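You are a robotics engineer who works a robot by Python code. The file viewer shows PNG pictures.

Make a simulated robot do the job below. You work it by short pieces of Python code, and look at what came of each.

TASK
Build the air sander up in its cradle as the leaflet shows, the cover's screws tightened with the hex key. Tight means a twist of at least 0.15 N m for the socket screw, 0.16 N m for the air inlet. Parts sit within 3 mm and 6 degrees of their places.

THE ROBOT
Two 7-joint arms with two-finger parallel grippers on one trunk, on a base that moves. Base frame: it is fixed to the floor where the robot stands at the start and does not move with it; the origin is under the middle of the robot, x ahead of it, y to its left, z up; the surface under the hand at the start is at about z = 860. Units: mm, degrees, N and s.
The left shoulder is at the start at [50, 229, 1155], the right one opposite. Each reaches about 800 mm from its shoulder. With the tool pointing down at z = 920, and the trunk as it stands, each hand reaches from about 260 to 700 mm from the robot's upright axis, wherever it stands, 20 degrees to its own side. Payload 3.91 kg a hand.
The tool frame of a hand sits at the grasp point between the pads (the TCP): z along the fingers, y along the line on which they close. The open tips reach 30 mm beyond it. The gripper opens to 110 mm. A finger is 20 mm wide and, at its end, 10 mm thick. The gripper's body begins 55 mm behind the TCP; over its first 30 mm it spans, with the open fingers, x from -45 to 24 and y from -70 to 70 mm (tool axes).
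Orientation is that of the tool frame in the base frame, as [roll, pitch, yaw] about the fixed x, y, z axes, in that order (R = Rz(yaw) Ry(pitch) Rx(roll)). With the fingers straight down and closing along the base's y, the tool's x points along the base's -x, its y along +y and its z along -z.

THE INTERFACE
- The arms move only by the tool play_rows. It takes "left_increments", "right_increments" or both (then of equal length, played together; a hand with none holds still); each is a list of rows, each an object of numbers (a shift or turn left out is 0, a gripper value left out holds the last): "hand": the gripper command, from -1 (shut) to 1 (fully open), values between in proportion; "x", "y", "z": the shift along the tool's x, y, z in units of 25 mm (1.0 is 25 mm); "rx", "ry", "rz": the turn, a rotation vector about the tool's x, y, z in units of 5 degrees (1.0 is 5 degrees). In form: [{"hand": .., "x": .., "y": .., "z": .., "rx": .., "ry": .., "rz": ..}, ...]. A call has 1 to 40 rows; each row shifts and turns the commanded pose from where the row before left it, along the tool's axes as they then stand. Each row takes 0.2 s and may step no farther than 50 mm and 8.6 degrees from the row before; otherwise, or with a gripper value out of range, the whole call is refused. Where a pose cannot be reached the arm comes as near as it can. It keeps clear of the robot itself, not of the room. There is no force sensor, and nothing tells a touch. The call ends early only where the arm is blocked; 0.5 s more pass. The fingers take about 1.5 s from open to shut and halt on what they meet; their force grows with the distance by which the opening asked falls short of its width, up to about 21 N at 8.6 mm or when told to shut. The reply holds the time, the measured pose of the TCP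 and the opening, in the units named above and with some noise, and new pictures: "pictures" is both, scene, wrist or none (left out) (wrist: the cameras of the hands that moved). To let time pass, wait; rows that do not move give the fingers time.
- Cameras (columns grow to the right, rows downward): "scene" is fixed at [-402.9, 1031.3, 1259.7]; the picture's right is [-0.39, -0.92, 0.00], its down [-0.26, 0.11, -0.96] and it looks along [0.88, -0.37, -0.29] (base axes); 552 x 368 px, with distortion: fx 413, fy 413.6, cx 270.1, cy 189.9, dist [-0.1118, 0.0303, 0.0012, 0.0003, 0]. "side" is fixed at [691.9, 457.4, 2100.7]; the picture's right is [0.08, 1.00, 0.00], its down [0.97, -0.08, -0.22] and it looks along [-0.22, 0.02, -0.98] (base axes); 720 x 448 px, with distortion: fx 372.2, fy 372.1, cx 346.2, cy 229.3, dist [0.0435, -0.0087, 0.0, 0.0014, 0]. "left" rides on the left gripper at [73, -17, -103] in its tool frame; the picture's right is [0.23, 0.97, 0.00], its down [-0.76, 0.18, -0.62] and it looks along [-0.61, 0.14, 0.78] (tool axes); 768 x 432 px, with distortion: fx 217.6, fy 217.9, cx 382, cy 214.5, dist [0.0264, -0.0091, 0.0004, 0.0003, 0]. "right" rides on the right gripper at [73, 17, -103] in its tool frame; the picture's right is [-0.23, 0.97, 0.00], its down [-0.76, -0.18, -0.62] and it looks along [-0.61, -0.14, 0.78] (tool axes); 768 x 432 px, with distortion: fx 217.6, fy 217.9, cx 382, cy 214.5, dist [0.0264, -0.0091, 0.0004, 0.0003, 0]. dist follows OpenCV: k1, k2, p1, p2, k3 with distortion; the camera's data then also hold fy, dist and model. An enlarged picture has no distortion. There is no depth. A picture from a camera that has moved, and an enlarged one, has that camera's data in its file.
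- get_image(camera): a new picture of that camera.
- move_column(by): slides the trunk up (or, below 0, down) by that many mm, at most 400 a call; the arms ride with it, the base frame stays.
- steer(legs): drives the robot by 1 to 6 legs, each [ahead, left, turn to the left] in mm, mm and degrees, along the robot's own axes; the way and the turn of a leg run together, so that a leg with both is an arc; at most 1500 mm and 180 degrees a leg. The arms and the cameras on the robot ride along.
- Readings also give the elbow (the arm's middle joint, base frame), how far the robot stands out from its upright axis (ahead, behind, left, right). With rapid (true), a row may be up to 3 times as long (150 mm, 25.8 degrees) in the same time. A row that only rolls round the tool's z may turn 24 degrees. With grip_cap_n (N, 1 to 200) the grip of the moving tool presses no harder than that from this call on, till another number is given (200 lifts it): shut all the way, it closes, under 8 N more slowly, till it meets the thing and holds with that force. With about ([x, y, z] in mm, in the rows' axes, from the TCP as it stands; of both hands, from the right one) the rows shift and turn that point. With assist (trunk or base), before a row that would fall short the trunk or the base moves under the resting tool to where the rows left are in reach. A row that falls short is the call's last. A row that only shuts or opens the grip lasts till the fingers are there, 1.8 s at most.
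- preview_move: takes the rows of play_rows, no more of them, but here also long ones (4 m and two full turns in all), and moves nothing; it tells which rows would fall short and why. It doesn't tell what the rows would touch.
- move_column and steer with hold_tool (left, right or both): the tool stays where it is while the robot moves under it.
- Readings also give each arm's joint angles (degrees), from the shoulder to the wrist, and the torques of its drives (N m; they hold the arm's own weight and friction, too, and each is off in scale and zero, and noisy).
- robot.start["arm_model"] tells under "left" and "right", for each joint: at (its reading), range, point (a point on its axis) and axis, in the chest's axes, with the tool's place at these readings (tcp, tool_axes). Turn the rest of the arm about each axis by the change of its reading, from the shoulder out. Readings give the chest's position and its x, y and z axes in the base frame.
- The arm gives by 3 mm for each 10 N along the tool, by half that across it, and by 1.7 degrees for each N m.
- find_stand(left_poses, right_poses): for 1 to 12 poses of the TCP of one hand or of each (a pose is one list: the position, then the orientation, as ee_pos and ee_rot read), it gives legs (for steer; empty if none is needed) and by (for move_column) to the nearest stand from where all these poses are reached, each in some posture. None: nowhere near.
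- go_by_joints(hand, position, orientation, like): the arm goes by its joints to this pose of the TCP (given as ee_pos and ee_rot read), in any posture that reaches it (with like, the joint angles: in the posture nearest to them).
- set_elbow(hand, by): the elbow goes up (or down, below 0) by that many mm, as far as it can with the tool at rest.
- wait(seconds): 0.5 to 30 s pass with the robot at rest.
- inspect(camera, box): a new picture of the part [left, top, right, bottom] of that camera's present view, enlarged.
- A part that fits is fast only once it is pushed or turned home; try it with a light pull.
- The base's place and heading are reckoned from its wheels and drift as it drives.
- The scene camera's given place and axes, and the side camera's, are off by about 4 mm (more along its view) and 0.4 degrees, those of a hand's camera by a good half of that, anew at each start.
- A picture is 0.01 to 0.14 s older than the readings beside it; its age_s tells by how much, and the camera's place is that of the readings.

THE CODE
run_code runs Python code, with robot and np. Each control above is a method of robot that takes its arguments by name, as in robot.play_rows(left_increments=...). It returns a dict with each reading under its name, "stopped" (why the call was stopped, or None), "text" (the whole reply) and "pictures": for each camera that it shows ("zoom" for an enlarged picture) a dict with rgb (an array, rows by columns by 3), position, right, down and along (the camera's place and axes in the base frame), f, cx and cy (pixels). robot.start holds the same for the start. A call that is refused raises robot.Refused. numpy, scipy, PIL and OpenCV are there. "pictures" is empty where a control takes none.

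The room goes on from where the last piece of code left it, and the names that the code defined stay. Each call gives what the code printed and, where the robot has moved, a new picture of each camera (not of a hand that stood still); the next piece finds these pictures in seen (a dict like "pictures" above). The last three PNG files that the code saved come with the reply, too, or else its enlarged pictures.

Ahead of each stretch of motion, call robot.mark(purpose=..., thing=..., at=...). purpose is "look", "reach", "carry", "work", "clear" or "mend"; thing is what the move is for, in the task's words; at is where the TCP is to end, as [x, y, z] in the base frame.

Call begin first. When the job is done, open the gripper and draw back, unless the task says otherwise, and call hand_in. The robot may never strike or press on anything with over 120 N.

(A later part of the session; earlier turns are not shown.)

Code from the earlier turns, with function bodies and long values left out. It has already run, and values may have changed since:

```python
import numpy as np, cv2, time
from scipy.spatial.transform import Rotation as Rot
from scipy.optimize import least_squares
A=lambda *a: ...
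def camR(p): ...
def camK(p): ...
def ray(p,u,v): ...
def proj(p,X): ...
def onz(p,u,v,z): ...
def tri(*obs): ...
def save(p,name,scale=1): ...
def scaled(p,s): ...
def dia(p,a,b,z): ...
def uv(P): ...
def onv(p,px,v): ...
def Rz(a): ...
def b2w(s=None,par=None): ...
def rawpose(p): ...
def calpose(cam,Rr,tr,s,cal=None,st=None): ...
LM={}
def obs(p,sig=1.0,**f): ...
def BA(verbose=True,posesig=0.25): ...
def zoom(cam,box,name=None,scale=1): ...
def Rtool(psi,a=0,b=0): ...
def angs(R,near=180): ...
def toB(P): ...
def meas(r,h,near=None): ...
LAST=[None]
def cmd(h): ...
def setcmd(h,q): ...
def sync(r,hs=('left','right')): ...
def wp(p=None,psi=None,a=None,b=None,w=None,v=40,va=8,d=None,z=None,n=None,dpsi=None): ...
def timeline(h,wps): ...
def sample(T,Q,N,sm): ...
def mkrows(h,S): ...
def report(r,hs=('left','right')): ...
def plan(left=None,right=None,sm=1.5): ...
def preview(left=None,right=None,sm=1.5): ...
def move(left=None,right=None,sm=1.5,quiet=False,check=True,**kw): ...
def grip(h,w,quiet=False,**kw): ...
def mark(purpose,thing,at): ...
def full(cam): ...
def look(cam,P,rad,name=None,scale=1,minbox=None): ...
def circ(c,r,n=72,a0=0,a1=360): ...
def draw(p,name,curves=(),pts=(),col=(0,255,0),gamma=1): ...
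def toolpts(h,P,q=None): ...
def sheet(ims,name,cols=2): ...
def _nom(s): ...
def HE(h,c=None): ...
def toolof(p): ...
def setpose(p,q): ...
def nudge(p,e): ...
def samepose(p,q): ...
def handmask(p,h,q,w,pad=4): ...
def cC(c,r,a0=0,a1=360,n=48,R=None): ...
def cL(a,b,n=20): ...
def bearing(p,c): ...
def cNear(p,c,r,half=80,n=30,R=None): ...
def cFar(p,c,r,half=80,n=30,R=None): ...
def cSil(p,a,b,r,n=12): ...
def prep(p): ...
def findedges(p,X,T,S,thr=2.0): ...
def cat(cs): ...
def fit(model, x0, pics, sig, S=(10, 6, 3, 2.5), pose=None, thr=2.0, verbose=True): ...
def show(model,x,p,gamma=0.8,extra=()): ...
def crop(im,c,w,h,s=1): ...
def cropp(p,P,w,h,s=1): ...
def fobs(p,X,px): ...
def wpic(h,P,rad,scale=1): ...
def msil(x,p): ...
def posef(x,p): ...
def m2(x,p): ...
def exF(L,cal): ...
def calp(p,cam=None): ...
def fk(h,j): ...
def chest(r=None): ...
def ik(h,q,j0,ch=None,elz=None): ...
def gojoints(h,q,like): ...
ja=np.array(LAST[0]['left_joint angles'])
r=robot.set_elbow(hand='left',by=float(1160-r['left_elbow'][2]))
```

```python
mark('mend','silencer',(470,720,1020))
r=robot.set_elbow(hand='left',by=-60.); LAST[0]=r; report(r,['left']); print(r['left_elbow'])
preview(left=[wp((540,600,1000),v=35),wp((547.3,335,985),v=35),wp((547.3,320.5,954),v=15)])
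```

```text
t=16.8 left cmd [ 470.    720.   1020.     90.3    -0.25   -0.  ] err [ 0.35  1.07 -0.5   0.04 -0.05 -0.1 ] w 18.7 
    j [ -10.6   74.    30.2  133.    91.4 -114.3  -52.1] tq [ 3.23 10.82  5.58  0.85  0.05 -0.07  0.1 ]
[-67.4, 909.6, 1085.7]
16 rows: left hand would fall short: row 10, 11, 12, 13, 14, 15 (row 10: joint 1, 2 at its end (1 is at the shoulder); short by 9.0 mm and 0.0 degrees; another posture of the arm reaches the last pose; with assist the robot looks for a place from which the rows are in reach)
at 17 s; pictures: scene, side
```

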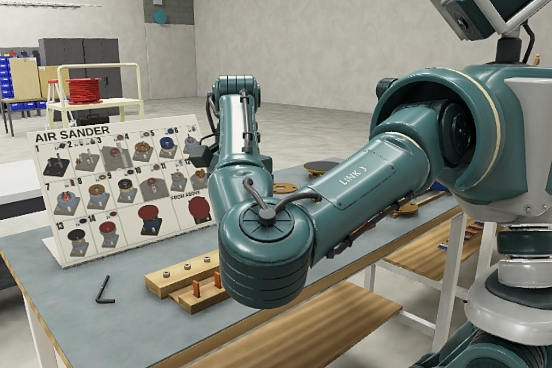

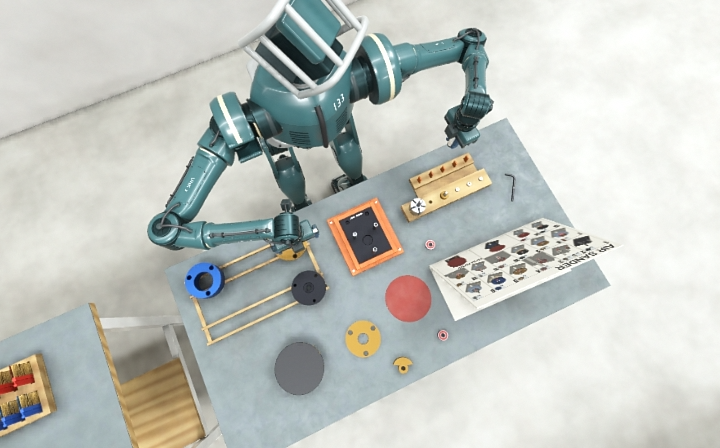

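```python
for z,a,b in [(985,0,0),(995,-8,-10),(995,-15,-20),(1000,-25,-30)]:
    print(z,a,b,end=' ')
    preview(left=[wp((475,700,z),a=a,b=b,v=35),wp((535,560,z),v=35),wp((547.3,335,985),a=-0.25,b=0,v=35),wp((547.3,320.5,954),v=15)])
```

```text
985 0 0 16 rows: left hand would fall short: row 10, 11, 12, 13, 14, 15 (row 10: joint 1, 2 at its end (1 is at the shoulder); short by 6.0 mm and 0.0 degrees; another posture of the arm reaches the last pose; with assist the robot looks for a place from which the rows are in reach)
995 -8 -10 17 rows: every row is in reach
995 -15 -20 18 rows: every row is in reach
1000 -25 -30 20 rows: left hand would fall short: row 8, 9, 10, 11, 12, 13, 14, 15, 16 (row 8: joint 4 at its end (1 is at the shoulder); short by 35.0 mm and 0.0 degrees; another posture of the arm reaches the last pose; with assist the robot looks for a place from which the rows are in reach)
at 17 s; pictures: scene, side
```

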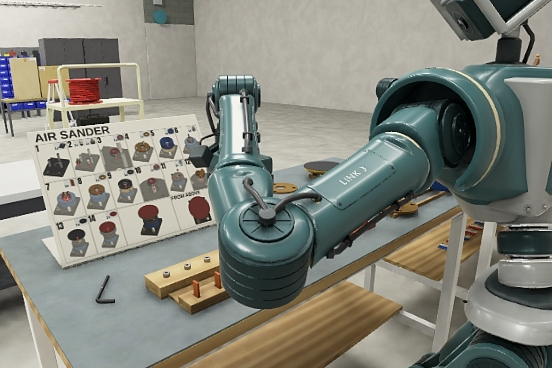

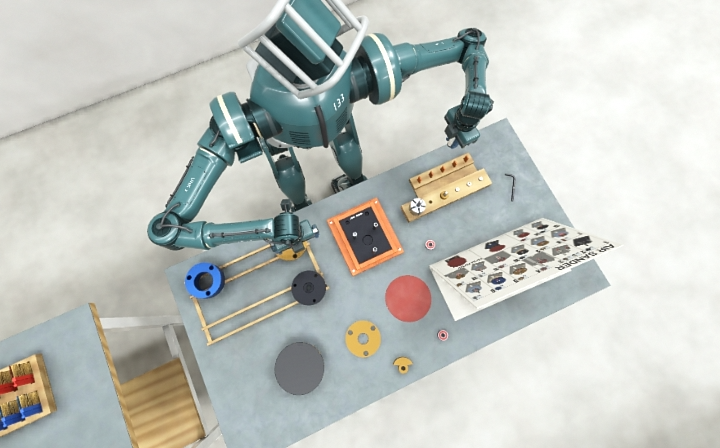

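```python
mark('carry','silencer',(547.4,321,931))
r=move(left=[wp((475,700,995),a=-11,b=-15,v=35),wp((535,560,995),v=35),wp((547.3,335,985),a=-0.25,b=0,v=35),wp((547.3,320.5,954),v=15)])
PL=wpic('left',(547,330,905),45,1.5); PS=look('scene',(547,335,905),45,None,2)
PR=wpic('right',(547,335,905),55,1.5)
draw(PL,'a.png',pts=LM.values()); draw(PS,'b.png',pts=LM.values()); draw(PR,'c.png',pts=LM.values())
print(toolof(PL),toolof(PR))
```

```text
t=20.7 left cmd [547.3  320.5  954.    90.3   -0.25  -0.  ] err [ 0.09 -0.31 -0.3   0.14 -0.25 -0.1 ] w 18.7 
    j [ 79.2  12.9 -82.8 106.8  81.  -97.    3. ] tq [11.22  0.04  6.96  1.6   0.03 -0.09  0.03]
[550.25 322.09 953.51  90.34  -0.51  -0.2 ] [ 559.63  147.38 1000.05  180.05    0.04   -0.  ]
at 21 s; pictures: scene, left, side, a.png, b.png, c.png
```

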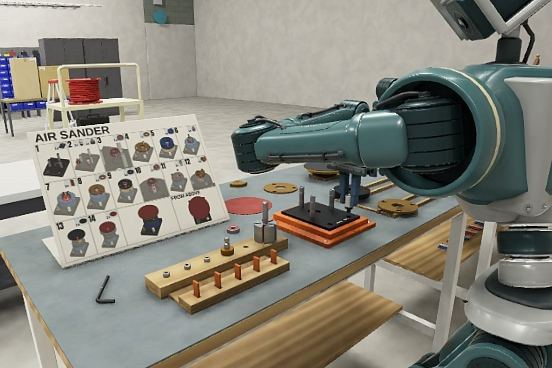

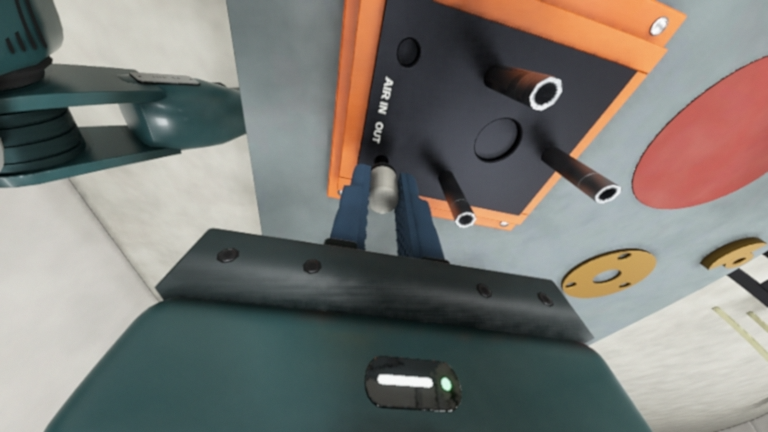

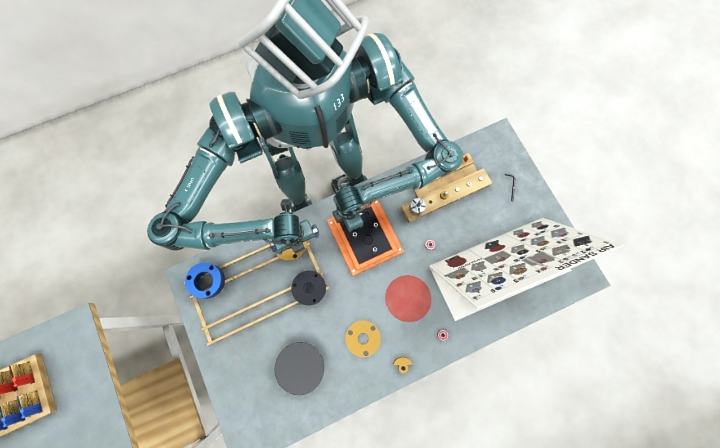

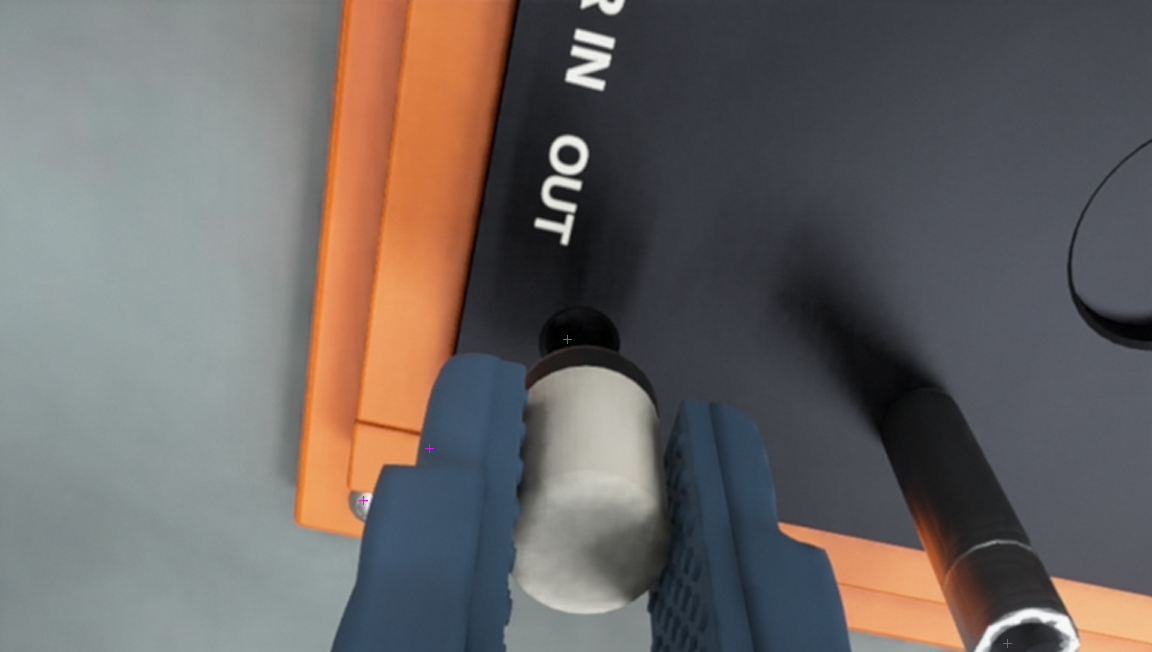

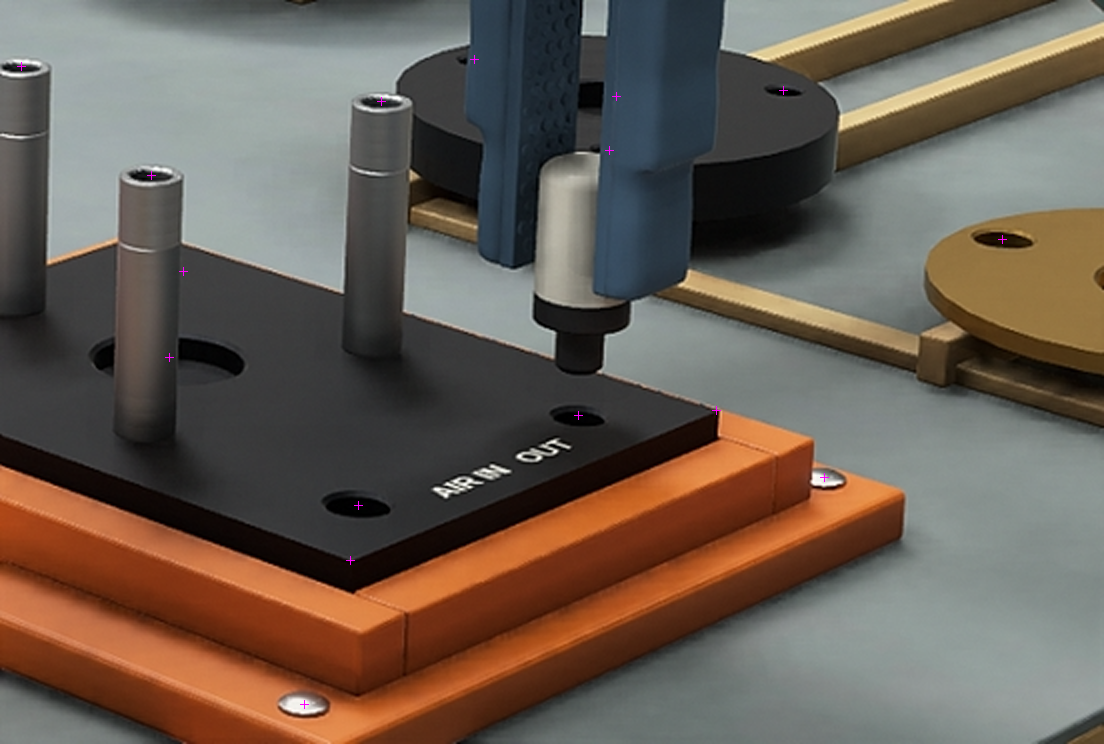

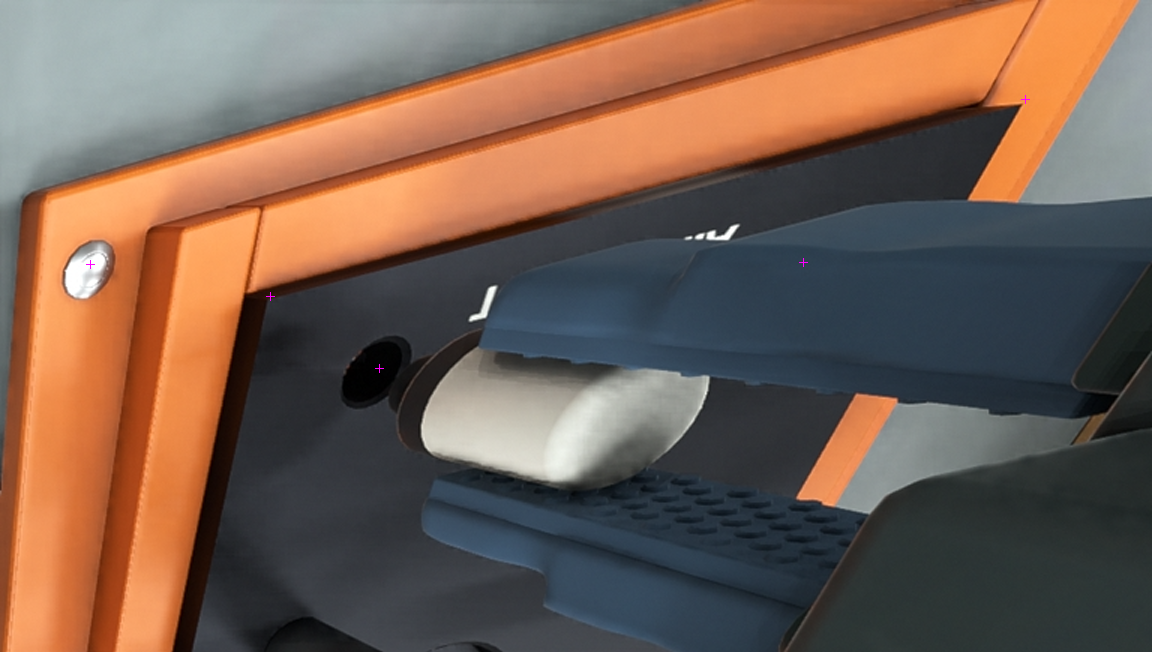

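```python
PLw=wpic('left',(610,350,905),105,1.5); PRw=wpic('right',(600,356,905),100,1.5); PSw=look('scene',(610,357,915),55,None,2)
B0=A(628.9,357.0,890.9,0, 45,125,55.8,6.5, -81.6,36,6,7,17, -99,61,60)
def base_pts(B):
    R=Rz(B[3]); c=B[:3]
    posts=[c+R@A(B[4]*np.cos(np.radians(t)),B[4]*np.sin(np.radians(t)),0) for t in (B[5],-B[5],0)]
    return c,R,posts,c+R@A(B[8],B[9],0),c+R@A(B[8],-B[9],0)
def mbase(B,p,parts='posts hin hout pocket edges',z0=3):
    c,R,posts,hin,hout=base_pts(B); cs=[]
    if 'posts' in parts:
        for P in posts: cs+=cSil(p,P+[0,0,z0],P+[0,0,B[6]-2],B[7],16)+[cFar(p,P+[0,0,B[6]],B[7],70,12)]
    if 'hin' in parts: cs.append(cC(hin,B[11],n=36))
    if 'hout' in parts: cs.append(cC(hout,B[10],n=36))
    if 'pocket' in parts: cs.append(cC(c,B[12],n=60))
    if 'edges' in parts:
        K=[c+R@A(a,b,0) for a,b in ((B[13],-B[15]),(B[13],B[15]),(B[14],B[15]),(B[14],-B[15]))]
        cs+=[cL(K[i],K[(i+1)%4],40) for i in range(4)]
    return cs
def pose2(x,p):
    return nudge(p,x[-12:-6]) if p['cam']=='left' else nudge(p,x[-6:]) if p['cam']=='right' else p
e0=np.r_[cmd('left')[:3]+[0.2,0.5,-0.5]-toolof(PL)[:3],0,0,0]
x=fit(lambda x,p:mbase(x[:16],p),np.r_[B0,e0,np.zeros(6)],[PLw,PRw,PSw],[.3,.3,.3,.5,1,1,1,.5,1,1,1,1,1,1,1,1]+[1,1,1,.15,.15,.15]*2,S=(10,7,4,3,2.5),pose=pose2)
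B=x[:16]; eL=x[16:22]; eR=x[22:]
for n,p in zip('abc',(PLw,PRw,PSw)): save(show(mbase,B,pose2(x,p),0.6),n+'.png')
print(toolof(nudge(PL,eL)),toolof(nudge(PR,eR)))
```

```text
fit [ 628.91  356.95  890.68   -0.04   44.95  124.89   54.7     6.37  -81.63   35.71    6.01    7.09   17.15 -100.02   60.     59.88   -3.27    0.53   -2.46
   -0.18   -0.6    -0.09   -0.82    1.33    1.81   -0.33    0.06    0.08] +- [0.41 0.47 0.23 0.08 0.07 0.15 0.14 0.04 0.16 0.13 0.12 0.09 0.1  0.15 0.19 0.1  0.54 0.6  0.43 0.13 0.15 0.1  0.78 0.84 0.82 0.14 0.12 0.13] | n 1008 of 1272 inl 0.90 med 0.30
[547.92 322.28 951.49  90.24  -0.69  -0.8 ] [ 558.72  148.22 1001.87  180.13    0.1     0.32]
at 21 s; pictures: a.png, b.png, c.png
```

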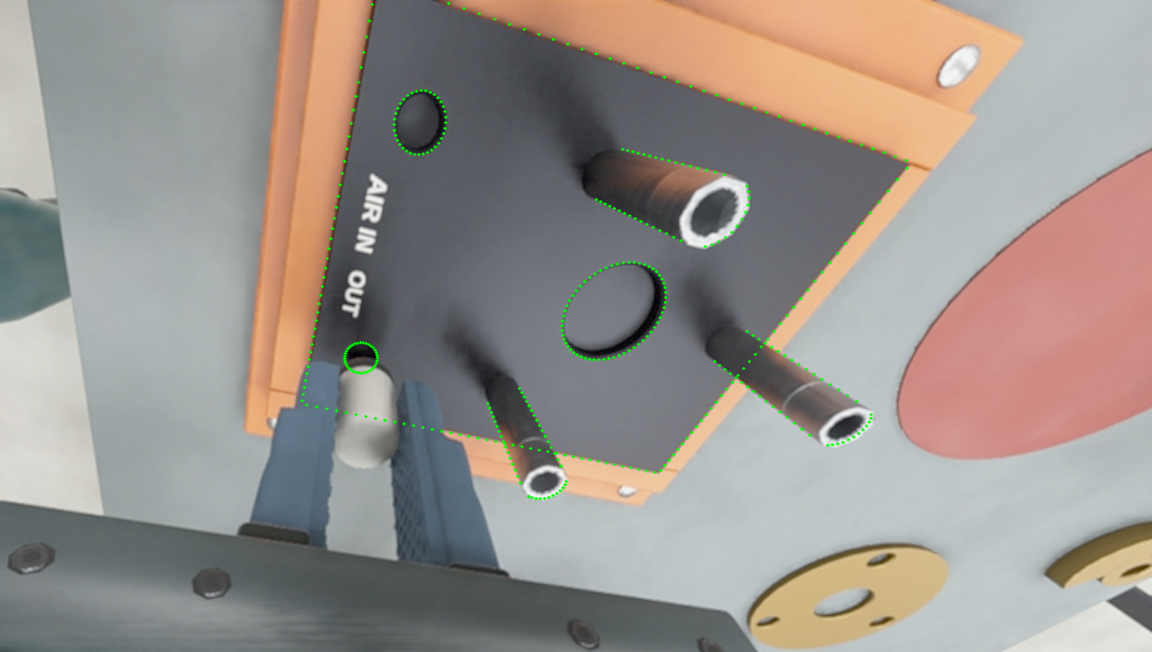

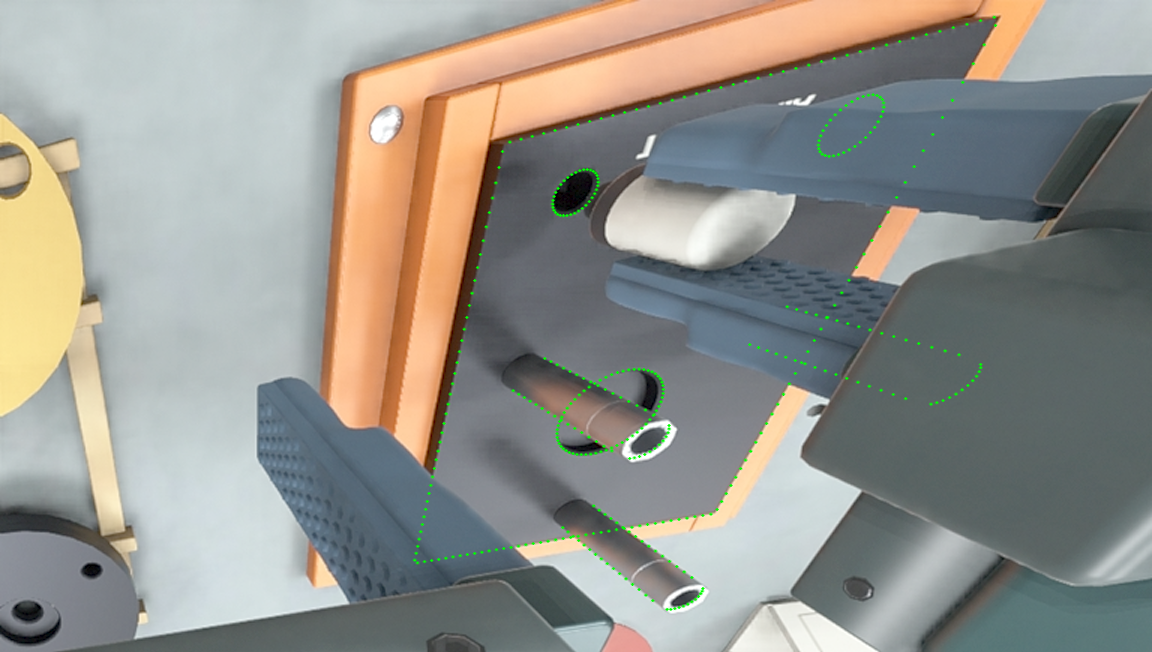

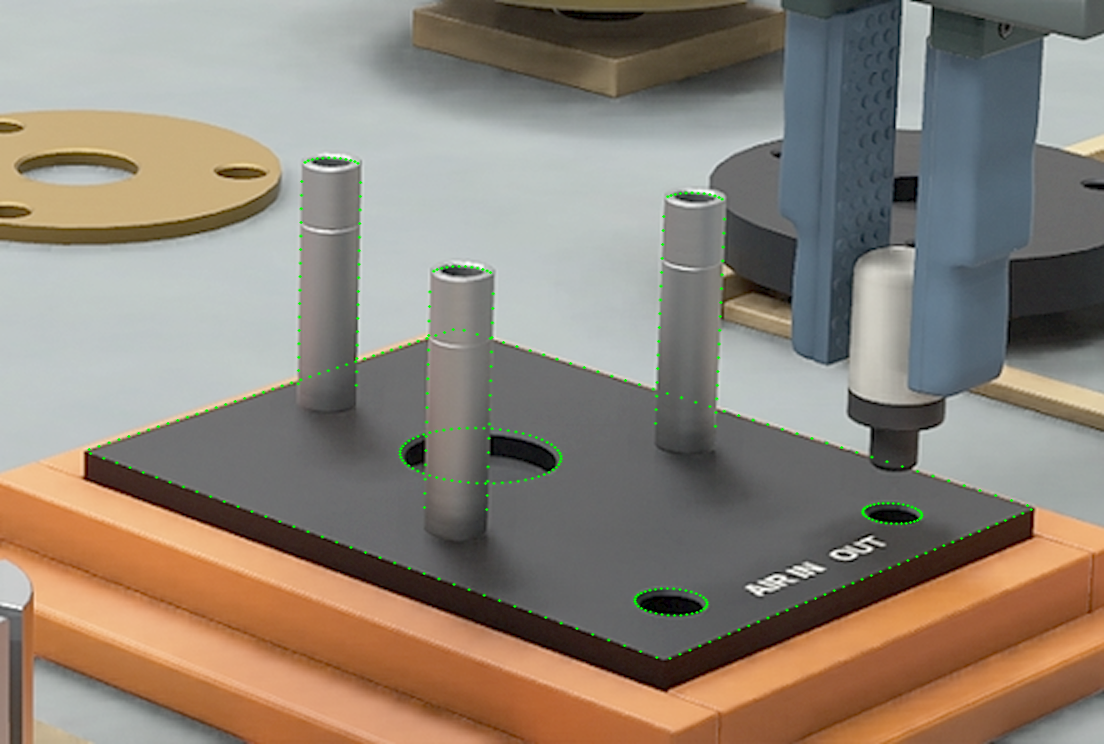

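```python
def mbase(B,p,parts='posts hin hout pocket edges',z0=3):
    c,R,posts,hin,hout=base_pts(B); cs=[]
    if 'posts' in parts:
        for P in posts: cs+=cSil(p,P+[0,0,z0],P+[0,0,B[6]-2],B[7],16)
    if 'hin' in parts: cs.append(cC(hin,B[11],n=36))
    if 'hout' in parts: cs.append(cC(hout,B[10],n=36))
    if 'pocket' in parts: cs.append(cC(c,B[12],n=60))
    if 'edges' in parts:
        K=[c+R@A(a,b,0) for a,b in ((B[13],-B[15]),(B[13],B[15]),(B[14],B[15]),(B[14],-B[15]))]
        cs+=[cL(K[i],K[(i+1)%4],40) for i in range(4)]
    return cs
def addmask(p,h,q=None,w=None):
    m=handmask(p,h,cmd(h) if q is None else q,LAST[0][h+'_width'] if w is None else w,8); p['mask']=m if p.get('mask') is None else (m|p['mask'])
addmask(PRw,'left'); addmask(PSw,'left')
B0=B.copy(); B0[4:8]=45,125,56,6.4; B0[13:]=-100,60,60
x=fit(lambda x,p:mbase(x[:16],p),np.r_[B0,e0,np.zeros(6)],[PLw,PRw,PSw],[.3,.3,.3,.5,.2,.2,.01,.5,1,1,1,1,1,.2,.2,.2]+[1,1,1,.15,.15,.15]*2,S=(10,7,4,3,2.5),pose=pose2)
B=x[:16]; eL=x[16:22]; eR=x[22:]
print(toolof(nudge(PL,eL)),toolof(nudge(PR,eR)))
QL,QR=nudge(PL,eL),nudge(PR,eR)
def axisR(tx,ty): return Rot.from_rotvec(np.radians([-ty,tx,0])).as_matrix()   # lean of the axis toward +u (tx), +v (ty)
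def msil2(x,p):
    c=A(x[:3]); R=axisR(x[3],x[4]); ax=R[:,2]
    cs=[cNear(p,c,10,70,R=R),cNear(p,c+ax*5.8,10,70,R=R)]
    if p['cam']=='scene': cs+=cSil(p,c,c+ax*29,10,20)[:2]+cSil(p,c-ax*3.5,c-ax*(x[5]-1),x[6])+[cNear(p,c-ax*x[5],x[6]-0.3,50,R=R)]
    else: cs+=cSil(p,c+ax*6,c+ax*29,10,20)
    return cs
addmask(QR,'left'); addmask(PS,'left')
xs=fit(msil2,[547.5,321.5,913.5,0,0,10,5.2],[QL,PS,QR],[2,2,2,1,1,2,1],S=(14,8,4,3))
sheet([crop(show(msil2,xs,p,0.6,[circ(base_pts(B)[4],6)]),proj(p,xs[:3]),400,400) for p in (QL,PS,QR)],'a.png',3); print('port',base_pts(B)[4])
```

```text
fit [ 628.95  356.95  890.7    -0.03   44.92  124.93   56.      6.34  -81.59   35.75    5.76    7.11   17.07 -100.22   59.86   59.91   -1.98    0.28   -1.03
   -0.09   -0.11   -0.09    0.69    0.79   -6.03    0.77   -0.1    -0.04] +- [0.38 0.43 0.21 0.09 0.08 0.17 0.02 0.05 0.17 0.13 0.15 0.09 0.09 0.2  0.19 0.11 0.73 0.59 0.69 0.14 0.24 0.1  0.93 0.88 1.25 0.21 0.16 0.15] | n 915 of 1164 inl 0.88 med 0.32
[548.33 322.18 952.63  90.24  -0.6   -0.31] [560.49 149.51 993.94 180.01  -0.06  -0.77]
fit [548.03 321.2  911.98   1.36  -0.72  10.49   4.85] +- [0.09 0.1  0.09 0.62 0.61 0.14 0.09] | n 212 of 354 inl 0.75 med 0.36
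port [547.34 321.25 890.7 ]
at 21 s; pictures: a.png
```

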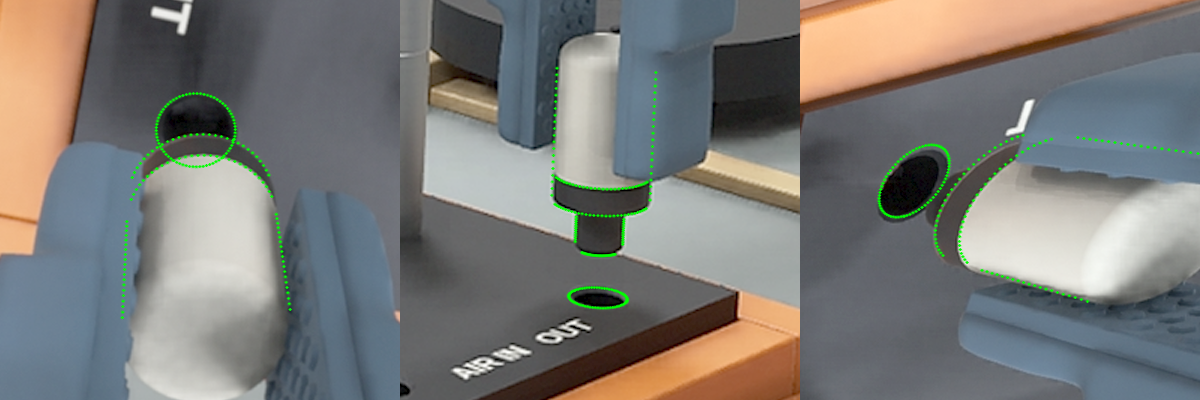

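```python
def fit(model,x0,pics,sig,S=(10,6,3,2.5),pose=None,thr=2.0,verbose=True,wt=0.3):
    x0=np.asarray(x0,float); x=x0.copy(); sig=np.asarray(sig,float)*np.ones(len(x0))
    for p in pics: prep(p)
    P=lambda x:[pose(x,p) if pose else p for p in pics]
    for s in S:
        E=[findedges(p,*cat(model(x,p)),s,thr) for p in P(x)]
        fs=max(s/4,0.8)
        def g(x): return np.concatenate([np.sum((proj(p,cat(model(x,p))[0])-e)*n,1)[ok] for p,(e,n,ok) in zip(P(x),E)])
        def f(x):
            r=g(x); return np.r_[wt*np.sign(r)*fs*np.sqrt(np.log1p((r/fs)**2)),(x-x0)/sig]
        res=least_squares(lambda d:f(x+d),np.zeros(len(x)),x_scale=np.minimum(sig,1)); x=x+res.x
    r=g(x); sd=np.sqrt(np.diag(np.linalg.pinv(res.jac.T@res.jac)))
    if verbose: print('fit',x,'\n   +-',sd,'| n',len(r),'of',sum(len(e[2]) for e in E),'inl %.2f'%np.mean(np.abs(r)<1),'med %.2f'%np.median(np.abs(r)))
    return x
def mbase(B,p,parts='posts hin hout pocket edges wall',z0=3):
    c,R,posts,hin,hout=base_pts(B); cs=[]
    if 'posts' in parts:
        for P in posts: cs+=cSil(p,P+[0,0,z0],P+[0,0,B[6]-2],B[7],16)
    if 'hin' in parts: cs.append(cC(hin,B[11],n=36))
    if 'hout' in parts: cs.append(cC(hout,B[10],n=36))
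    if 'pocket' in parts: cs.append(cC(c,B[12],n=60))
    if 'edges' in parts:
        K=[c+R@A(a,b,0) for a,b in ((B[13],-B[15]),(B[13],B[15]),(B[14],B[15]),(B[14],-B[15]))]
        cam0=p.get('cam0',p['position'])
        for i,n in enumerate(([-1,0,0],[0,1,0],[1,0,0],[0,-1,0])):
            facing=(cam0-K[i])@A(n)>0
            cs.append(cL(K[i]-[0,0,B[16]*facing],K[(i+1)%4]-[0,0,B[16]*facing],40))
    return cs
for p in (PLw,PRw,PSw): p['cam0']=p['position'].copy()
B0=np.r_[B[:4],45,125,56,6.4,-81.6,35.8,5.9,7.05,17.05,-100,60,60,6]
x=fit(lambda x,p:mbase(x[:17],p),np.r_[B0,e0,np.zeros(6)],[PLw,PRw,PSw],[.3,.3,.3,.5,.2,.2,.01,.5,1,1,1,1,1,.2,.2,.2,1]+[1,1,1,.1,.1,.1]*2,S=(10,7,4,3,2.5),pose=pose2)
B=x[:17]; eL=x[17:23]; eR=x[23:]
print(toolof(nudge(PL,eL)),toolof(nudge(PR,eR)))
m=PR['mask']; QL,QR=nudge(PL,eL),nudge(PR,eR); addmask(QR,'left')
xs=fit(msil2,[547.5,321.5,912.5,0,0,10.3,5],[QL,PS,QR],[2,2,2,1,1,2,1],S=(14,8,4,3))
sheet([crop(show(msil2,xs,p,0.6,[circ(base_pts(B)[4],6)]),proj(p,xs[:3]),400,400) for p in (QL,PS,QR)],'a.png',3); print('port',base_pts(B)[4])
```

```text
fit [ 628.94  356.88  890.64    0.01   44.94  124.96   56.      6.35  -81.62   35.73    5.88    7.15   17.14 -100.19   60.     60.04    6.5    -1.9    -0.17
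   -0.58    0.02   -0.03   -0.01   -0.39    1.05   -0.47    0.01    0.02    0.04] 
   +- [0.18 0.21 0.12 0.07 0.09 0.13 0.01 0.06 0.18 0.16 0.18 0.12 0.12 0.14 0.16 0.12 0.14 0.33 0.33 0.38 0.09 0.09 0.08 0.45 0.47 0.56 0.09 0.08 0.08] | n 915 of 1164 inl 0.91 med 0.28
[548.39 321.95 952.91  90.33  -0.49  -0.23] [559.21 148.49 999.55 180.08   0.06  -0.01]
fit [548.06 321.04 912.4   -0.24   0.64  10.95   4.86] 
   +- [0.11 0.11 0.1  0.64 0.63 0.19 0.14] | n 211 of 354 inl 0.88 med 0.37
port [547.33 321.14 890.64]
at 21 s; pictures: a.png
```

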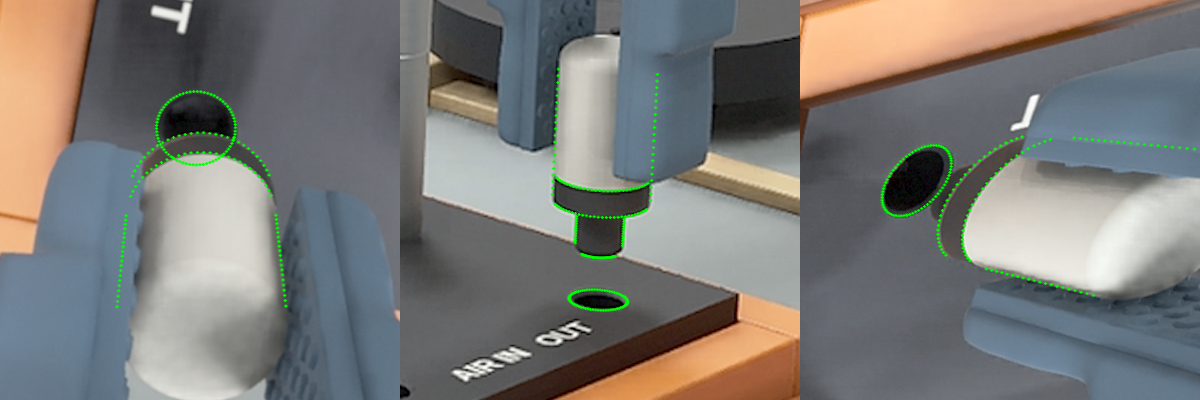

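```python
r=move(left=[wp(d=(-0.7,0.1,-7),v=7),wp(d=(0,0,-16.8),v=3.5)])
PS=look('scene',(547,335,905),45,None,2); PR=wpic('right',(547,335,905),55,1.5); QR=samepose(PR,QR); addmask(PS,'left'); addmask(QR,'left')
def msil3(x,p): return [cNear(p,x[:3],10,70),cNear(p,x[:3]+[0,0,5.8],10,70)]+cSil(p,x[:3],x[:3]+[0,0,29],10,20)
xs=fit(msil3,[547.3,321.1,891.5],[PS,QR],2,S=(14,8,4,3))
sheet([crop(show(msil3,xs,p,0.6),proj(p,xs[:3]),300,300,1.5) for p in (PS,QR)],'a.png',2)
```

```text
t=22.4 left cmd [546.6  320.6  930.2   90.3   -0.25  -0.  ] err [ 0.32  0.08  2.1   0.14 -0.25  0.  ] w 18.7 
    j [ 77.1  13.1 -84.6 106.4  78.5 -95.3   2.5] tq [ 9.09 -0.57  4.8   1.72 -0.06 -0.04  0.05]
fit [547.39 321.09 890.99] 
   +- [0.21 0.13 0.12] | n 93 of 200 inl 0.87 med 0.35
at 22 s; pictures: scene, left, side, a.png
```

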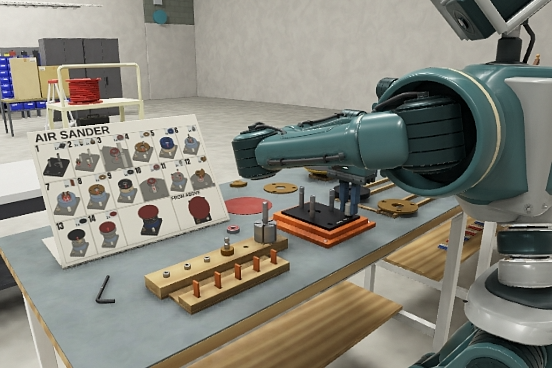

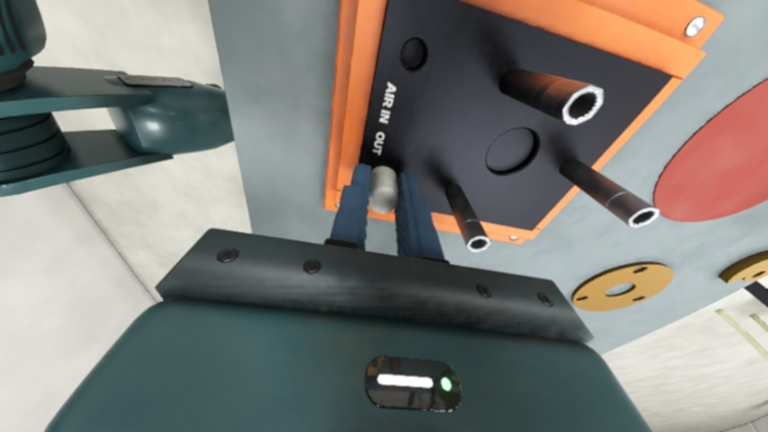

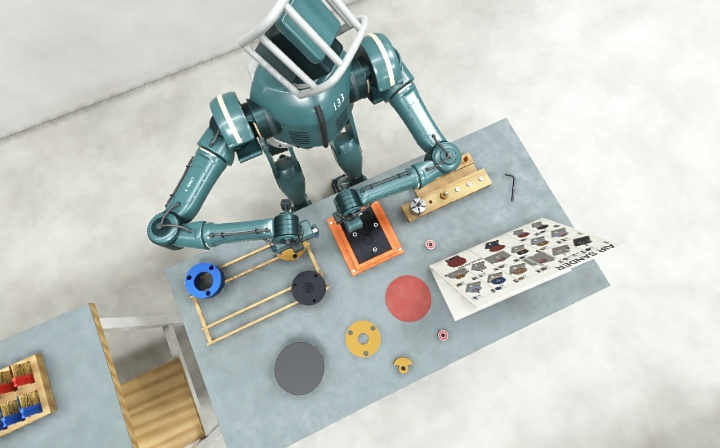

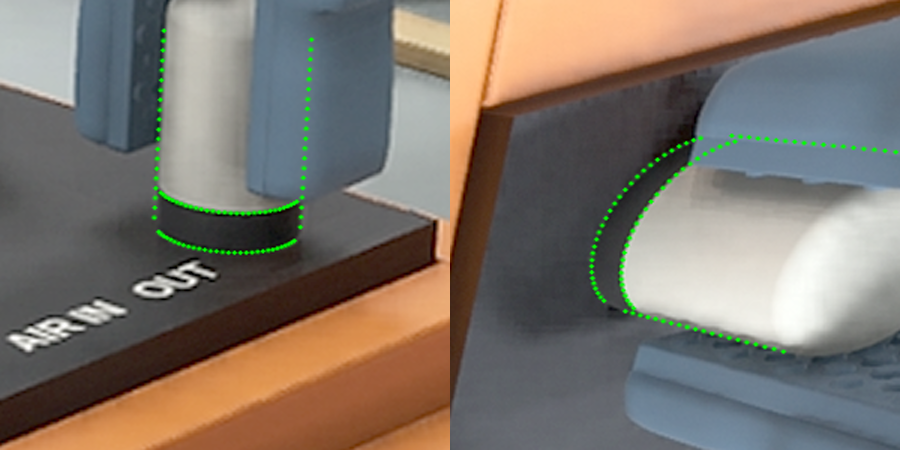

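```python
mark('work','silencer',(547.3,321,931))
def silz():
    global PS,QR
    PS=look('scene',(547,335,905),45,None,2); PR=wpic('right',(547,335,905),55,1.5); QR=samepose(PR,QR); addmask(PS,'left'); addmask(QR,'left')
    return fit(msil3,[547.3,321.1,891.5],[PS,QR],2,S=(14,8,4,3))
r=move(left=[wp(d=(0,0,-4),v=2)],sm=0); silz()
r=move(left=[wp(z=934.0,v=4)],sm=0); silz()
save(np.zeros((4,4,3)),'a.png')
```

```text
t=23.0 left cmd [546.6  320.6  926.2   90.3   -0.25  -0.  ] err [ 0.32  0.08  6.1   0.14 -0.25 -0.1 ] w 18.7 
    j [ 77.1  13.  -84.6 106.3  78.4 -95.3   2.4] tq [ 6.52 -0.3   2.79  0.75 -0.25  0.31  0.04]
fit [547.71 320.93 890.9 ] 
   +- [0.26 0.14 0.14] | n 73 of 200 inl 0.85 med 0.44
t=23.6 left cmd [546.6  320.6  934.    90.3   -0.25  -0.  ] err [ 0.29 -0.02 -1.7   0.14 -0.15 -0.  ] w 18.7 
    j [ 77.2  13.1 -84.6 106.5  78.5 -95.4   2.6] tq [12.21  0.19  7.67  2.54  0.11 -0.23  0.11]
fit [547.29 321.34 891.13] 
   +- [0.17 0.13 0.11] | n 112 of 200 inl 0.81 med 0.41
at 24 s; pictures: scene, side
```

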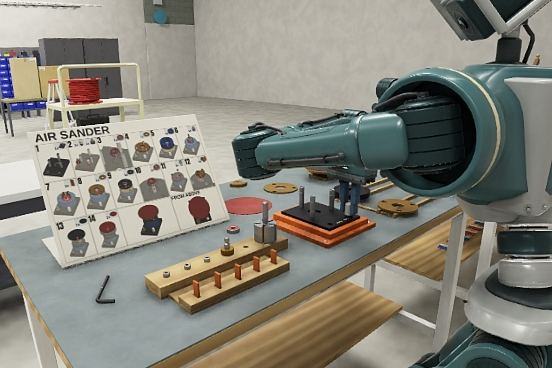

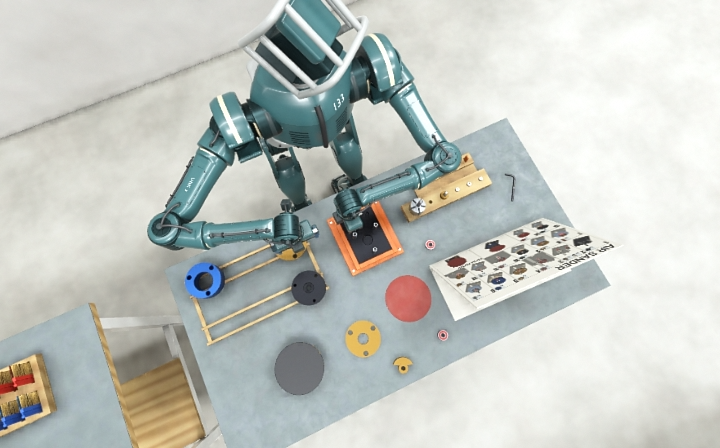

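```python
mark('clear','silencer',(547,321,985))
r=move(left=[wp(z=932.4,w=40,n=2),wp(n=1),wp(z=990,v=22)],sm=1,quiet=True)
mark('reach','air inlet',(599.2,656.4,915))
r=move(left=[wp((560,480,1015),psi=170,w=46,va=8.2),wp((598.5,655,1005),psi=262,va=8.2),wp((598.5,656,956),psi=266,v=22)])
PL=wpic('left',(599,650,895),60,1.5); PS=look('scene',(600,650,905),45,None,2)
draw(PL,'a.png',pts=LM.values()); draw(PS,'b.png',pts=LM.values())
print(toolof(PL))
```

```text
t=31.2 left cmd [598.5  656.   956.   266.    -0.25   0.  ] err [ 0.34  0.99  1.   -0.06 -0.05 -0.2 ] w 45.6 
    j [ 80.2  68.1 -80.  112.8  86.9 -92.5 130.1] tq [ 8.18  1.7   6.56  1.33 -0.08  0.02  0.08]
[600.56 658.3  956.34 265.78  -0.21  -0.25]
at 31 s; pictures: scene, left, side, a.png, b.png
```

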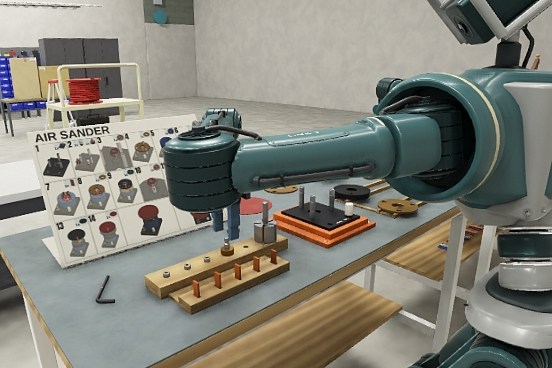

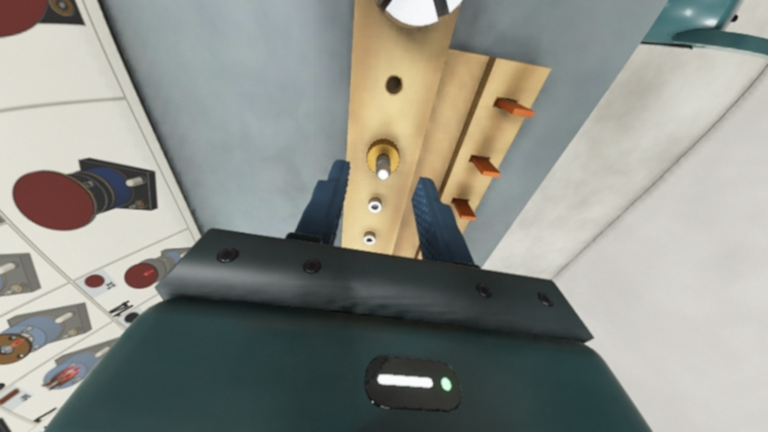

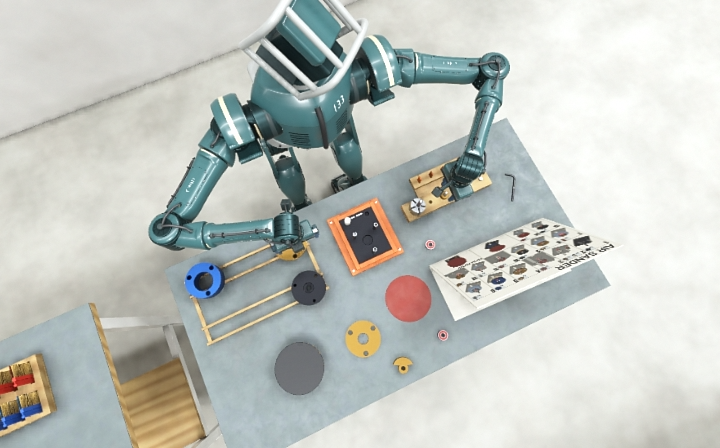

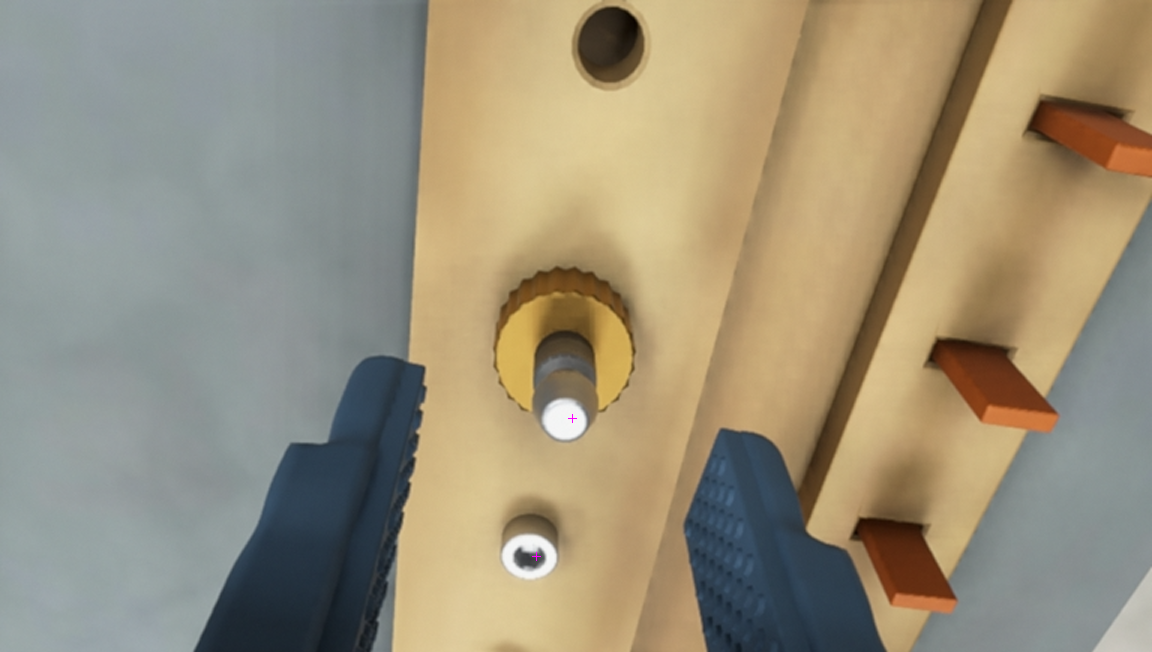

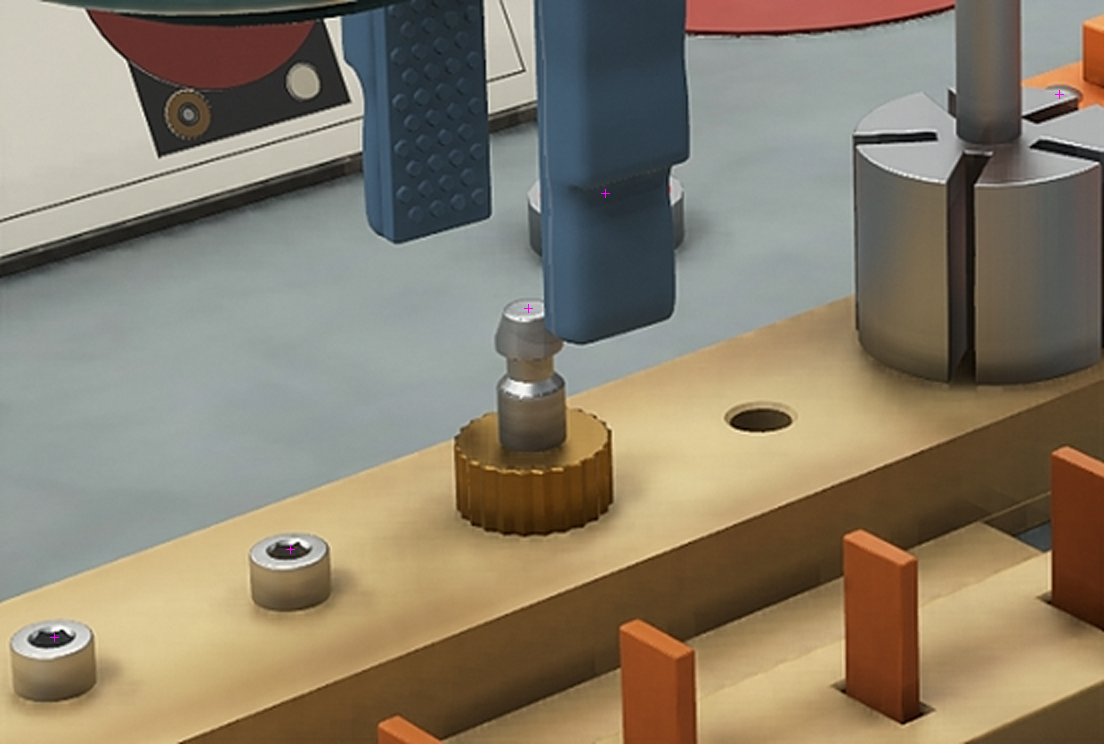

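```python
def locate(p,pts,verbose=True,sig=1.2,sp=1.5):
    X=np.array([LM[k] if isinstance(k,str) else k for k,_ in pts],float); U=np.array([u for _,u in pts],float)
    res=least_squares(lambda e:np.r_[((proj(nudge(p,e),X)-U)/sig).ravel(),e/[sp,sp,sp,.08,.08,.08]],np.zeros(6))
    q=nudge(p,res.x)
    if verbose: print('nudge',res.x,'res',(proj(q,X)-U).ravel(),'\n tool',toolof(q),'minus cmd',toolof(q)-cmd(p['cam']))
    return q
QL=locate(PL,[('inl',(565,419)),('s1',(529,556)),((599.23,606.42,883),(611,45))])
q=toolof(QL)
print(proj(PS,toolpts('left',[(-9.7,-23.7,29.7),(9.7,-23.7,29.7)],q)),'seen (397,243),(489,219)')
print(tri((QL,565,419),(PS,528,308)))
def minl(x,p):
    c=A(x[:3]); cs=[cNear(p,c,x[3],70),cC(c+[0,0,x[4]],x[3])]
    return cs
xi=fit(minl,[599.2,656.4,883,14,12],[QL,PS],[1,1,1,1,1],S=(8,5,3))
sheet([crop(show(minl,xi,p,0.8),proj(p,xi[:3]),300,300,1.5) for p in (QL,PS)],'a.png',2)
```

```text
nudge [-1.08 -0.36  0.19  0.    0.01  0.05] res [-0.34 -0.18  1.53  0.42 -0.67 -0.14] 
 tool [599.4  657.94 956.53 265.83  -0.21  -0.26] minus cmd [ 0.9   1.94  0.53 -0.17  0.04 -0.26]
[[394.6  238.78]
 [491.24 211.42]] seen (397,243),(489,219)
(array([599.17, 656.43, 918.9 ]), [0.02, 0.02])
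fit [598.97 656.79 883.33  13.16  11.86] 
   +- [0.13 0.13 0.18 0.11 0.26] | n 144 of 156 inl 0.67 med 0.65
at 31 s; pictures: a.png
```

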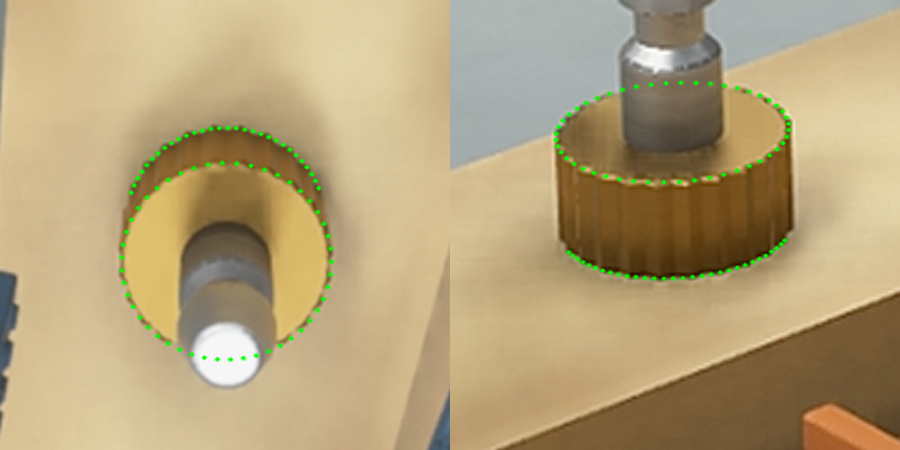

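```python
r=move(left=[wp((598.3,654.6,935),b=0.2,a=0,w=40,v=15),wp(z=915.5,v=10)],quiet=True)
r=grip('left',0)
mark('carry','air inlet',(547.3,392.6,923))
r=move(left=[wp(z=935,v=10),wp(z=975,v=22),wp((550,570,980),v=35),wp((546.5,400,972),psi=258,v=40),wp((546.5,391.3,942),v=15)])
def views(P,rad=45,hs=('left','right'),radw=None):
    out={}
    for h in hs: out[h]=wpic(h,P,rad if radw is None else radw,1.5)
    out['scene']=look('scene',P,rad,None,2)
    for k,p in out.items():
        for h in ('left','right'):
            if k!=h: addmask(p,h)
    return out
def plate_pose(p,parts='posts hin hout pocket edges',e0=None,S=(10,7,4,3,2.5),z0=3,verbose=True):
    p['cam0']=p['position'].copy()
    if e0 is None: e0=np.r_[(cmd(p['cam'])[:3]+OFF[p['cam']]-toolof(p)[:3])*0.7,0,0,0]
    e=fit(lambda x,p:mbase(B,p,parts,z0),e0,[p],[1.2,1.2,1.2,.08,.08,.08],S=S,pose=lambda x,p:nudge(p,x),verbose=verbose)
    q=nudge(p,e); print('tool',toolof(q),'minus cmd',toolof(q)-cmd(p['cam'])); return q
OFF={'left':A(0.9,1.5,-0.7),'right':A(-0.7,2.5,-0.3)}
Vw=views((600,357,905),100); V=views((547,392,905),40)
QL=plate_pose(Vw['left'],'posts hin pocket edges'); QR=plate_pose(Vw['right'],'posts hin pocket edges')
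V['left']=samepose(V['left'],QL); V['right']=samepose(V['right'],QR)
for n,k in zip('abc',V): draw(V[k],n+'.png',curves=[circ(base_pts(B)[3],7.1,36)],gamma=0.7)
```

```text
t=33.3 left cmd [598.3 654.6 915.5 266.   -0.    0.2] err [-1.25  0.91 -0.7  -0.06  0.    0.  ] w 26.2 
    j [ 75.3  67.9 -81.9 112.4  82.7 -86.8 130.2] tq [ 8.44  2.36  6.54  1.59 -0.02 -0.02  0.06]
t=36.8 left cmd [546.5 391.3 942.  258.   -0.    0.2] err [-0.04  0.39  1.1  -0.16 -0.    0.  ] w 26.2 
    j [ 80.5  26.5 -86.  116.1  82.1 -93.3 167. ] tq [10.6   0.94  6.57  1.42 -0.13  0.07  0.  ]
fit [-1.59  0.82  1.74  0.02  0.02 -0.02] 
   +- [0.26 0.22 0.28 0.07 0.07 0.06] | n 314 of 352 inl 0.85 med 0.42
tool [546.21 393.17 941.94 257.93   0.21   0.14] minus cmd [-0.29  1.87 -0.06 -0.07  0.21 -0.06]
fit [ 0.91  0.31 -1.38 -0.02 -0.02 -0.01] 
   +- [0.38 0.38 0.5  0.07 0.07 0.07] | n 284 of 352 inl 0.85 med 0.43
tool [559.54 148.37 999.43 180.14   0.05  -0.06] minus cmd [-0.49  2.66 -0.57  0.12  0.05 -0.06]
at 37 s; pictures: scene, left, side, a.png, b.png, c.png
```

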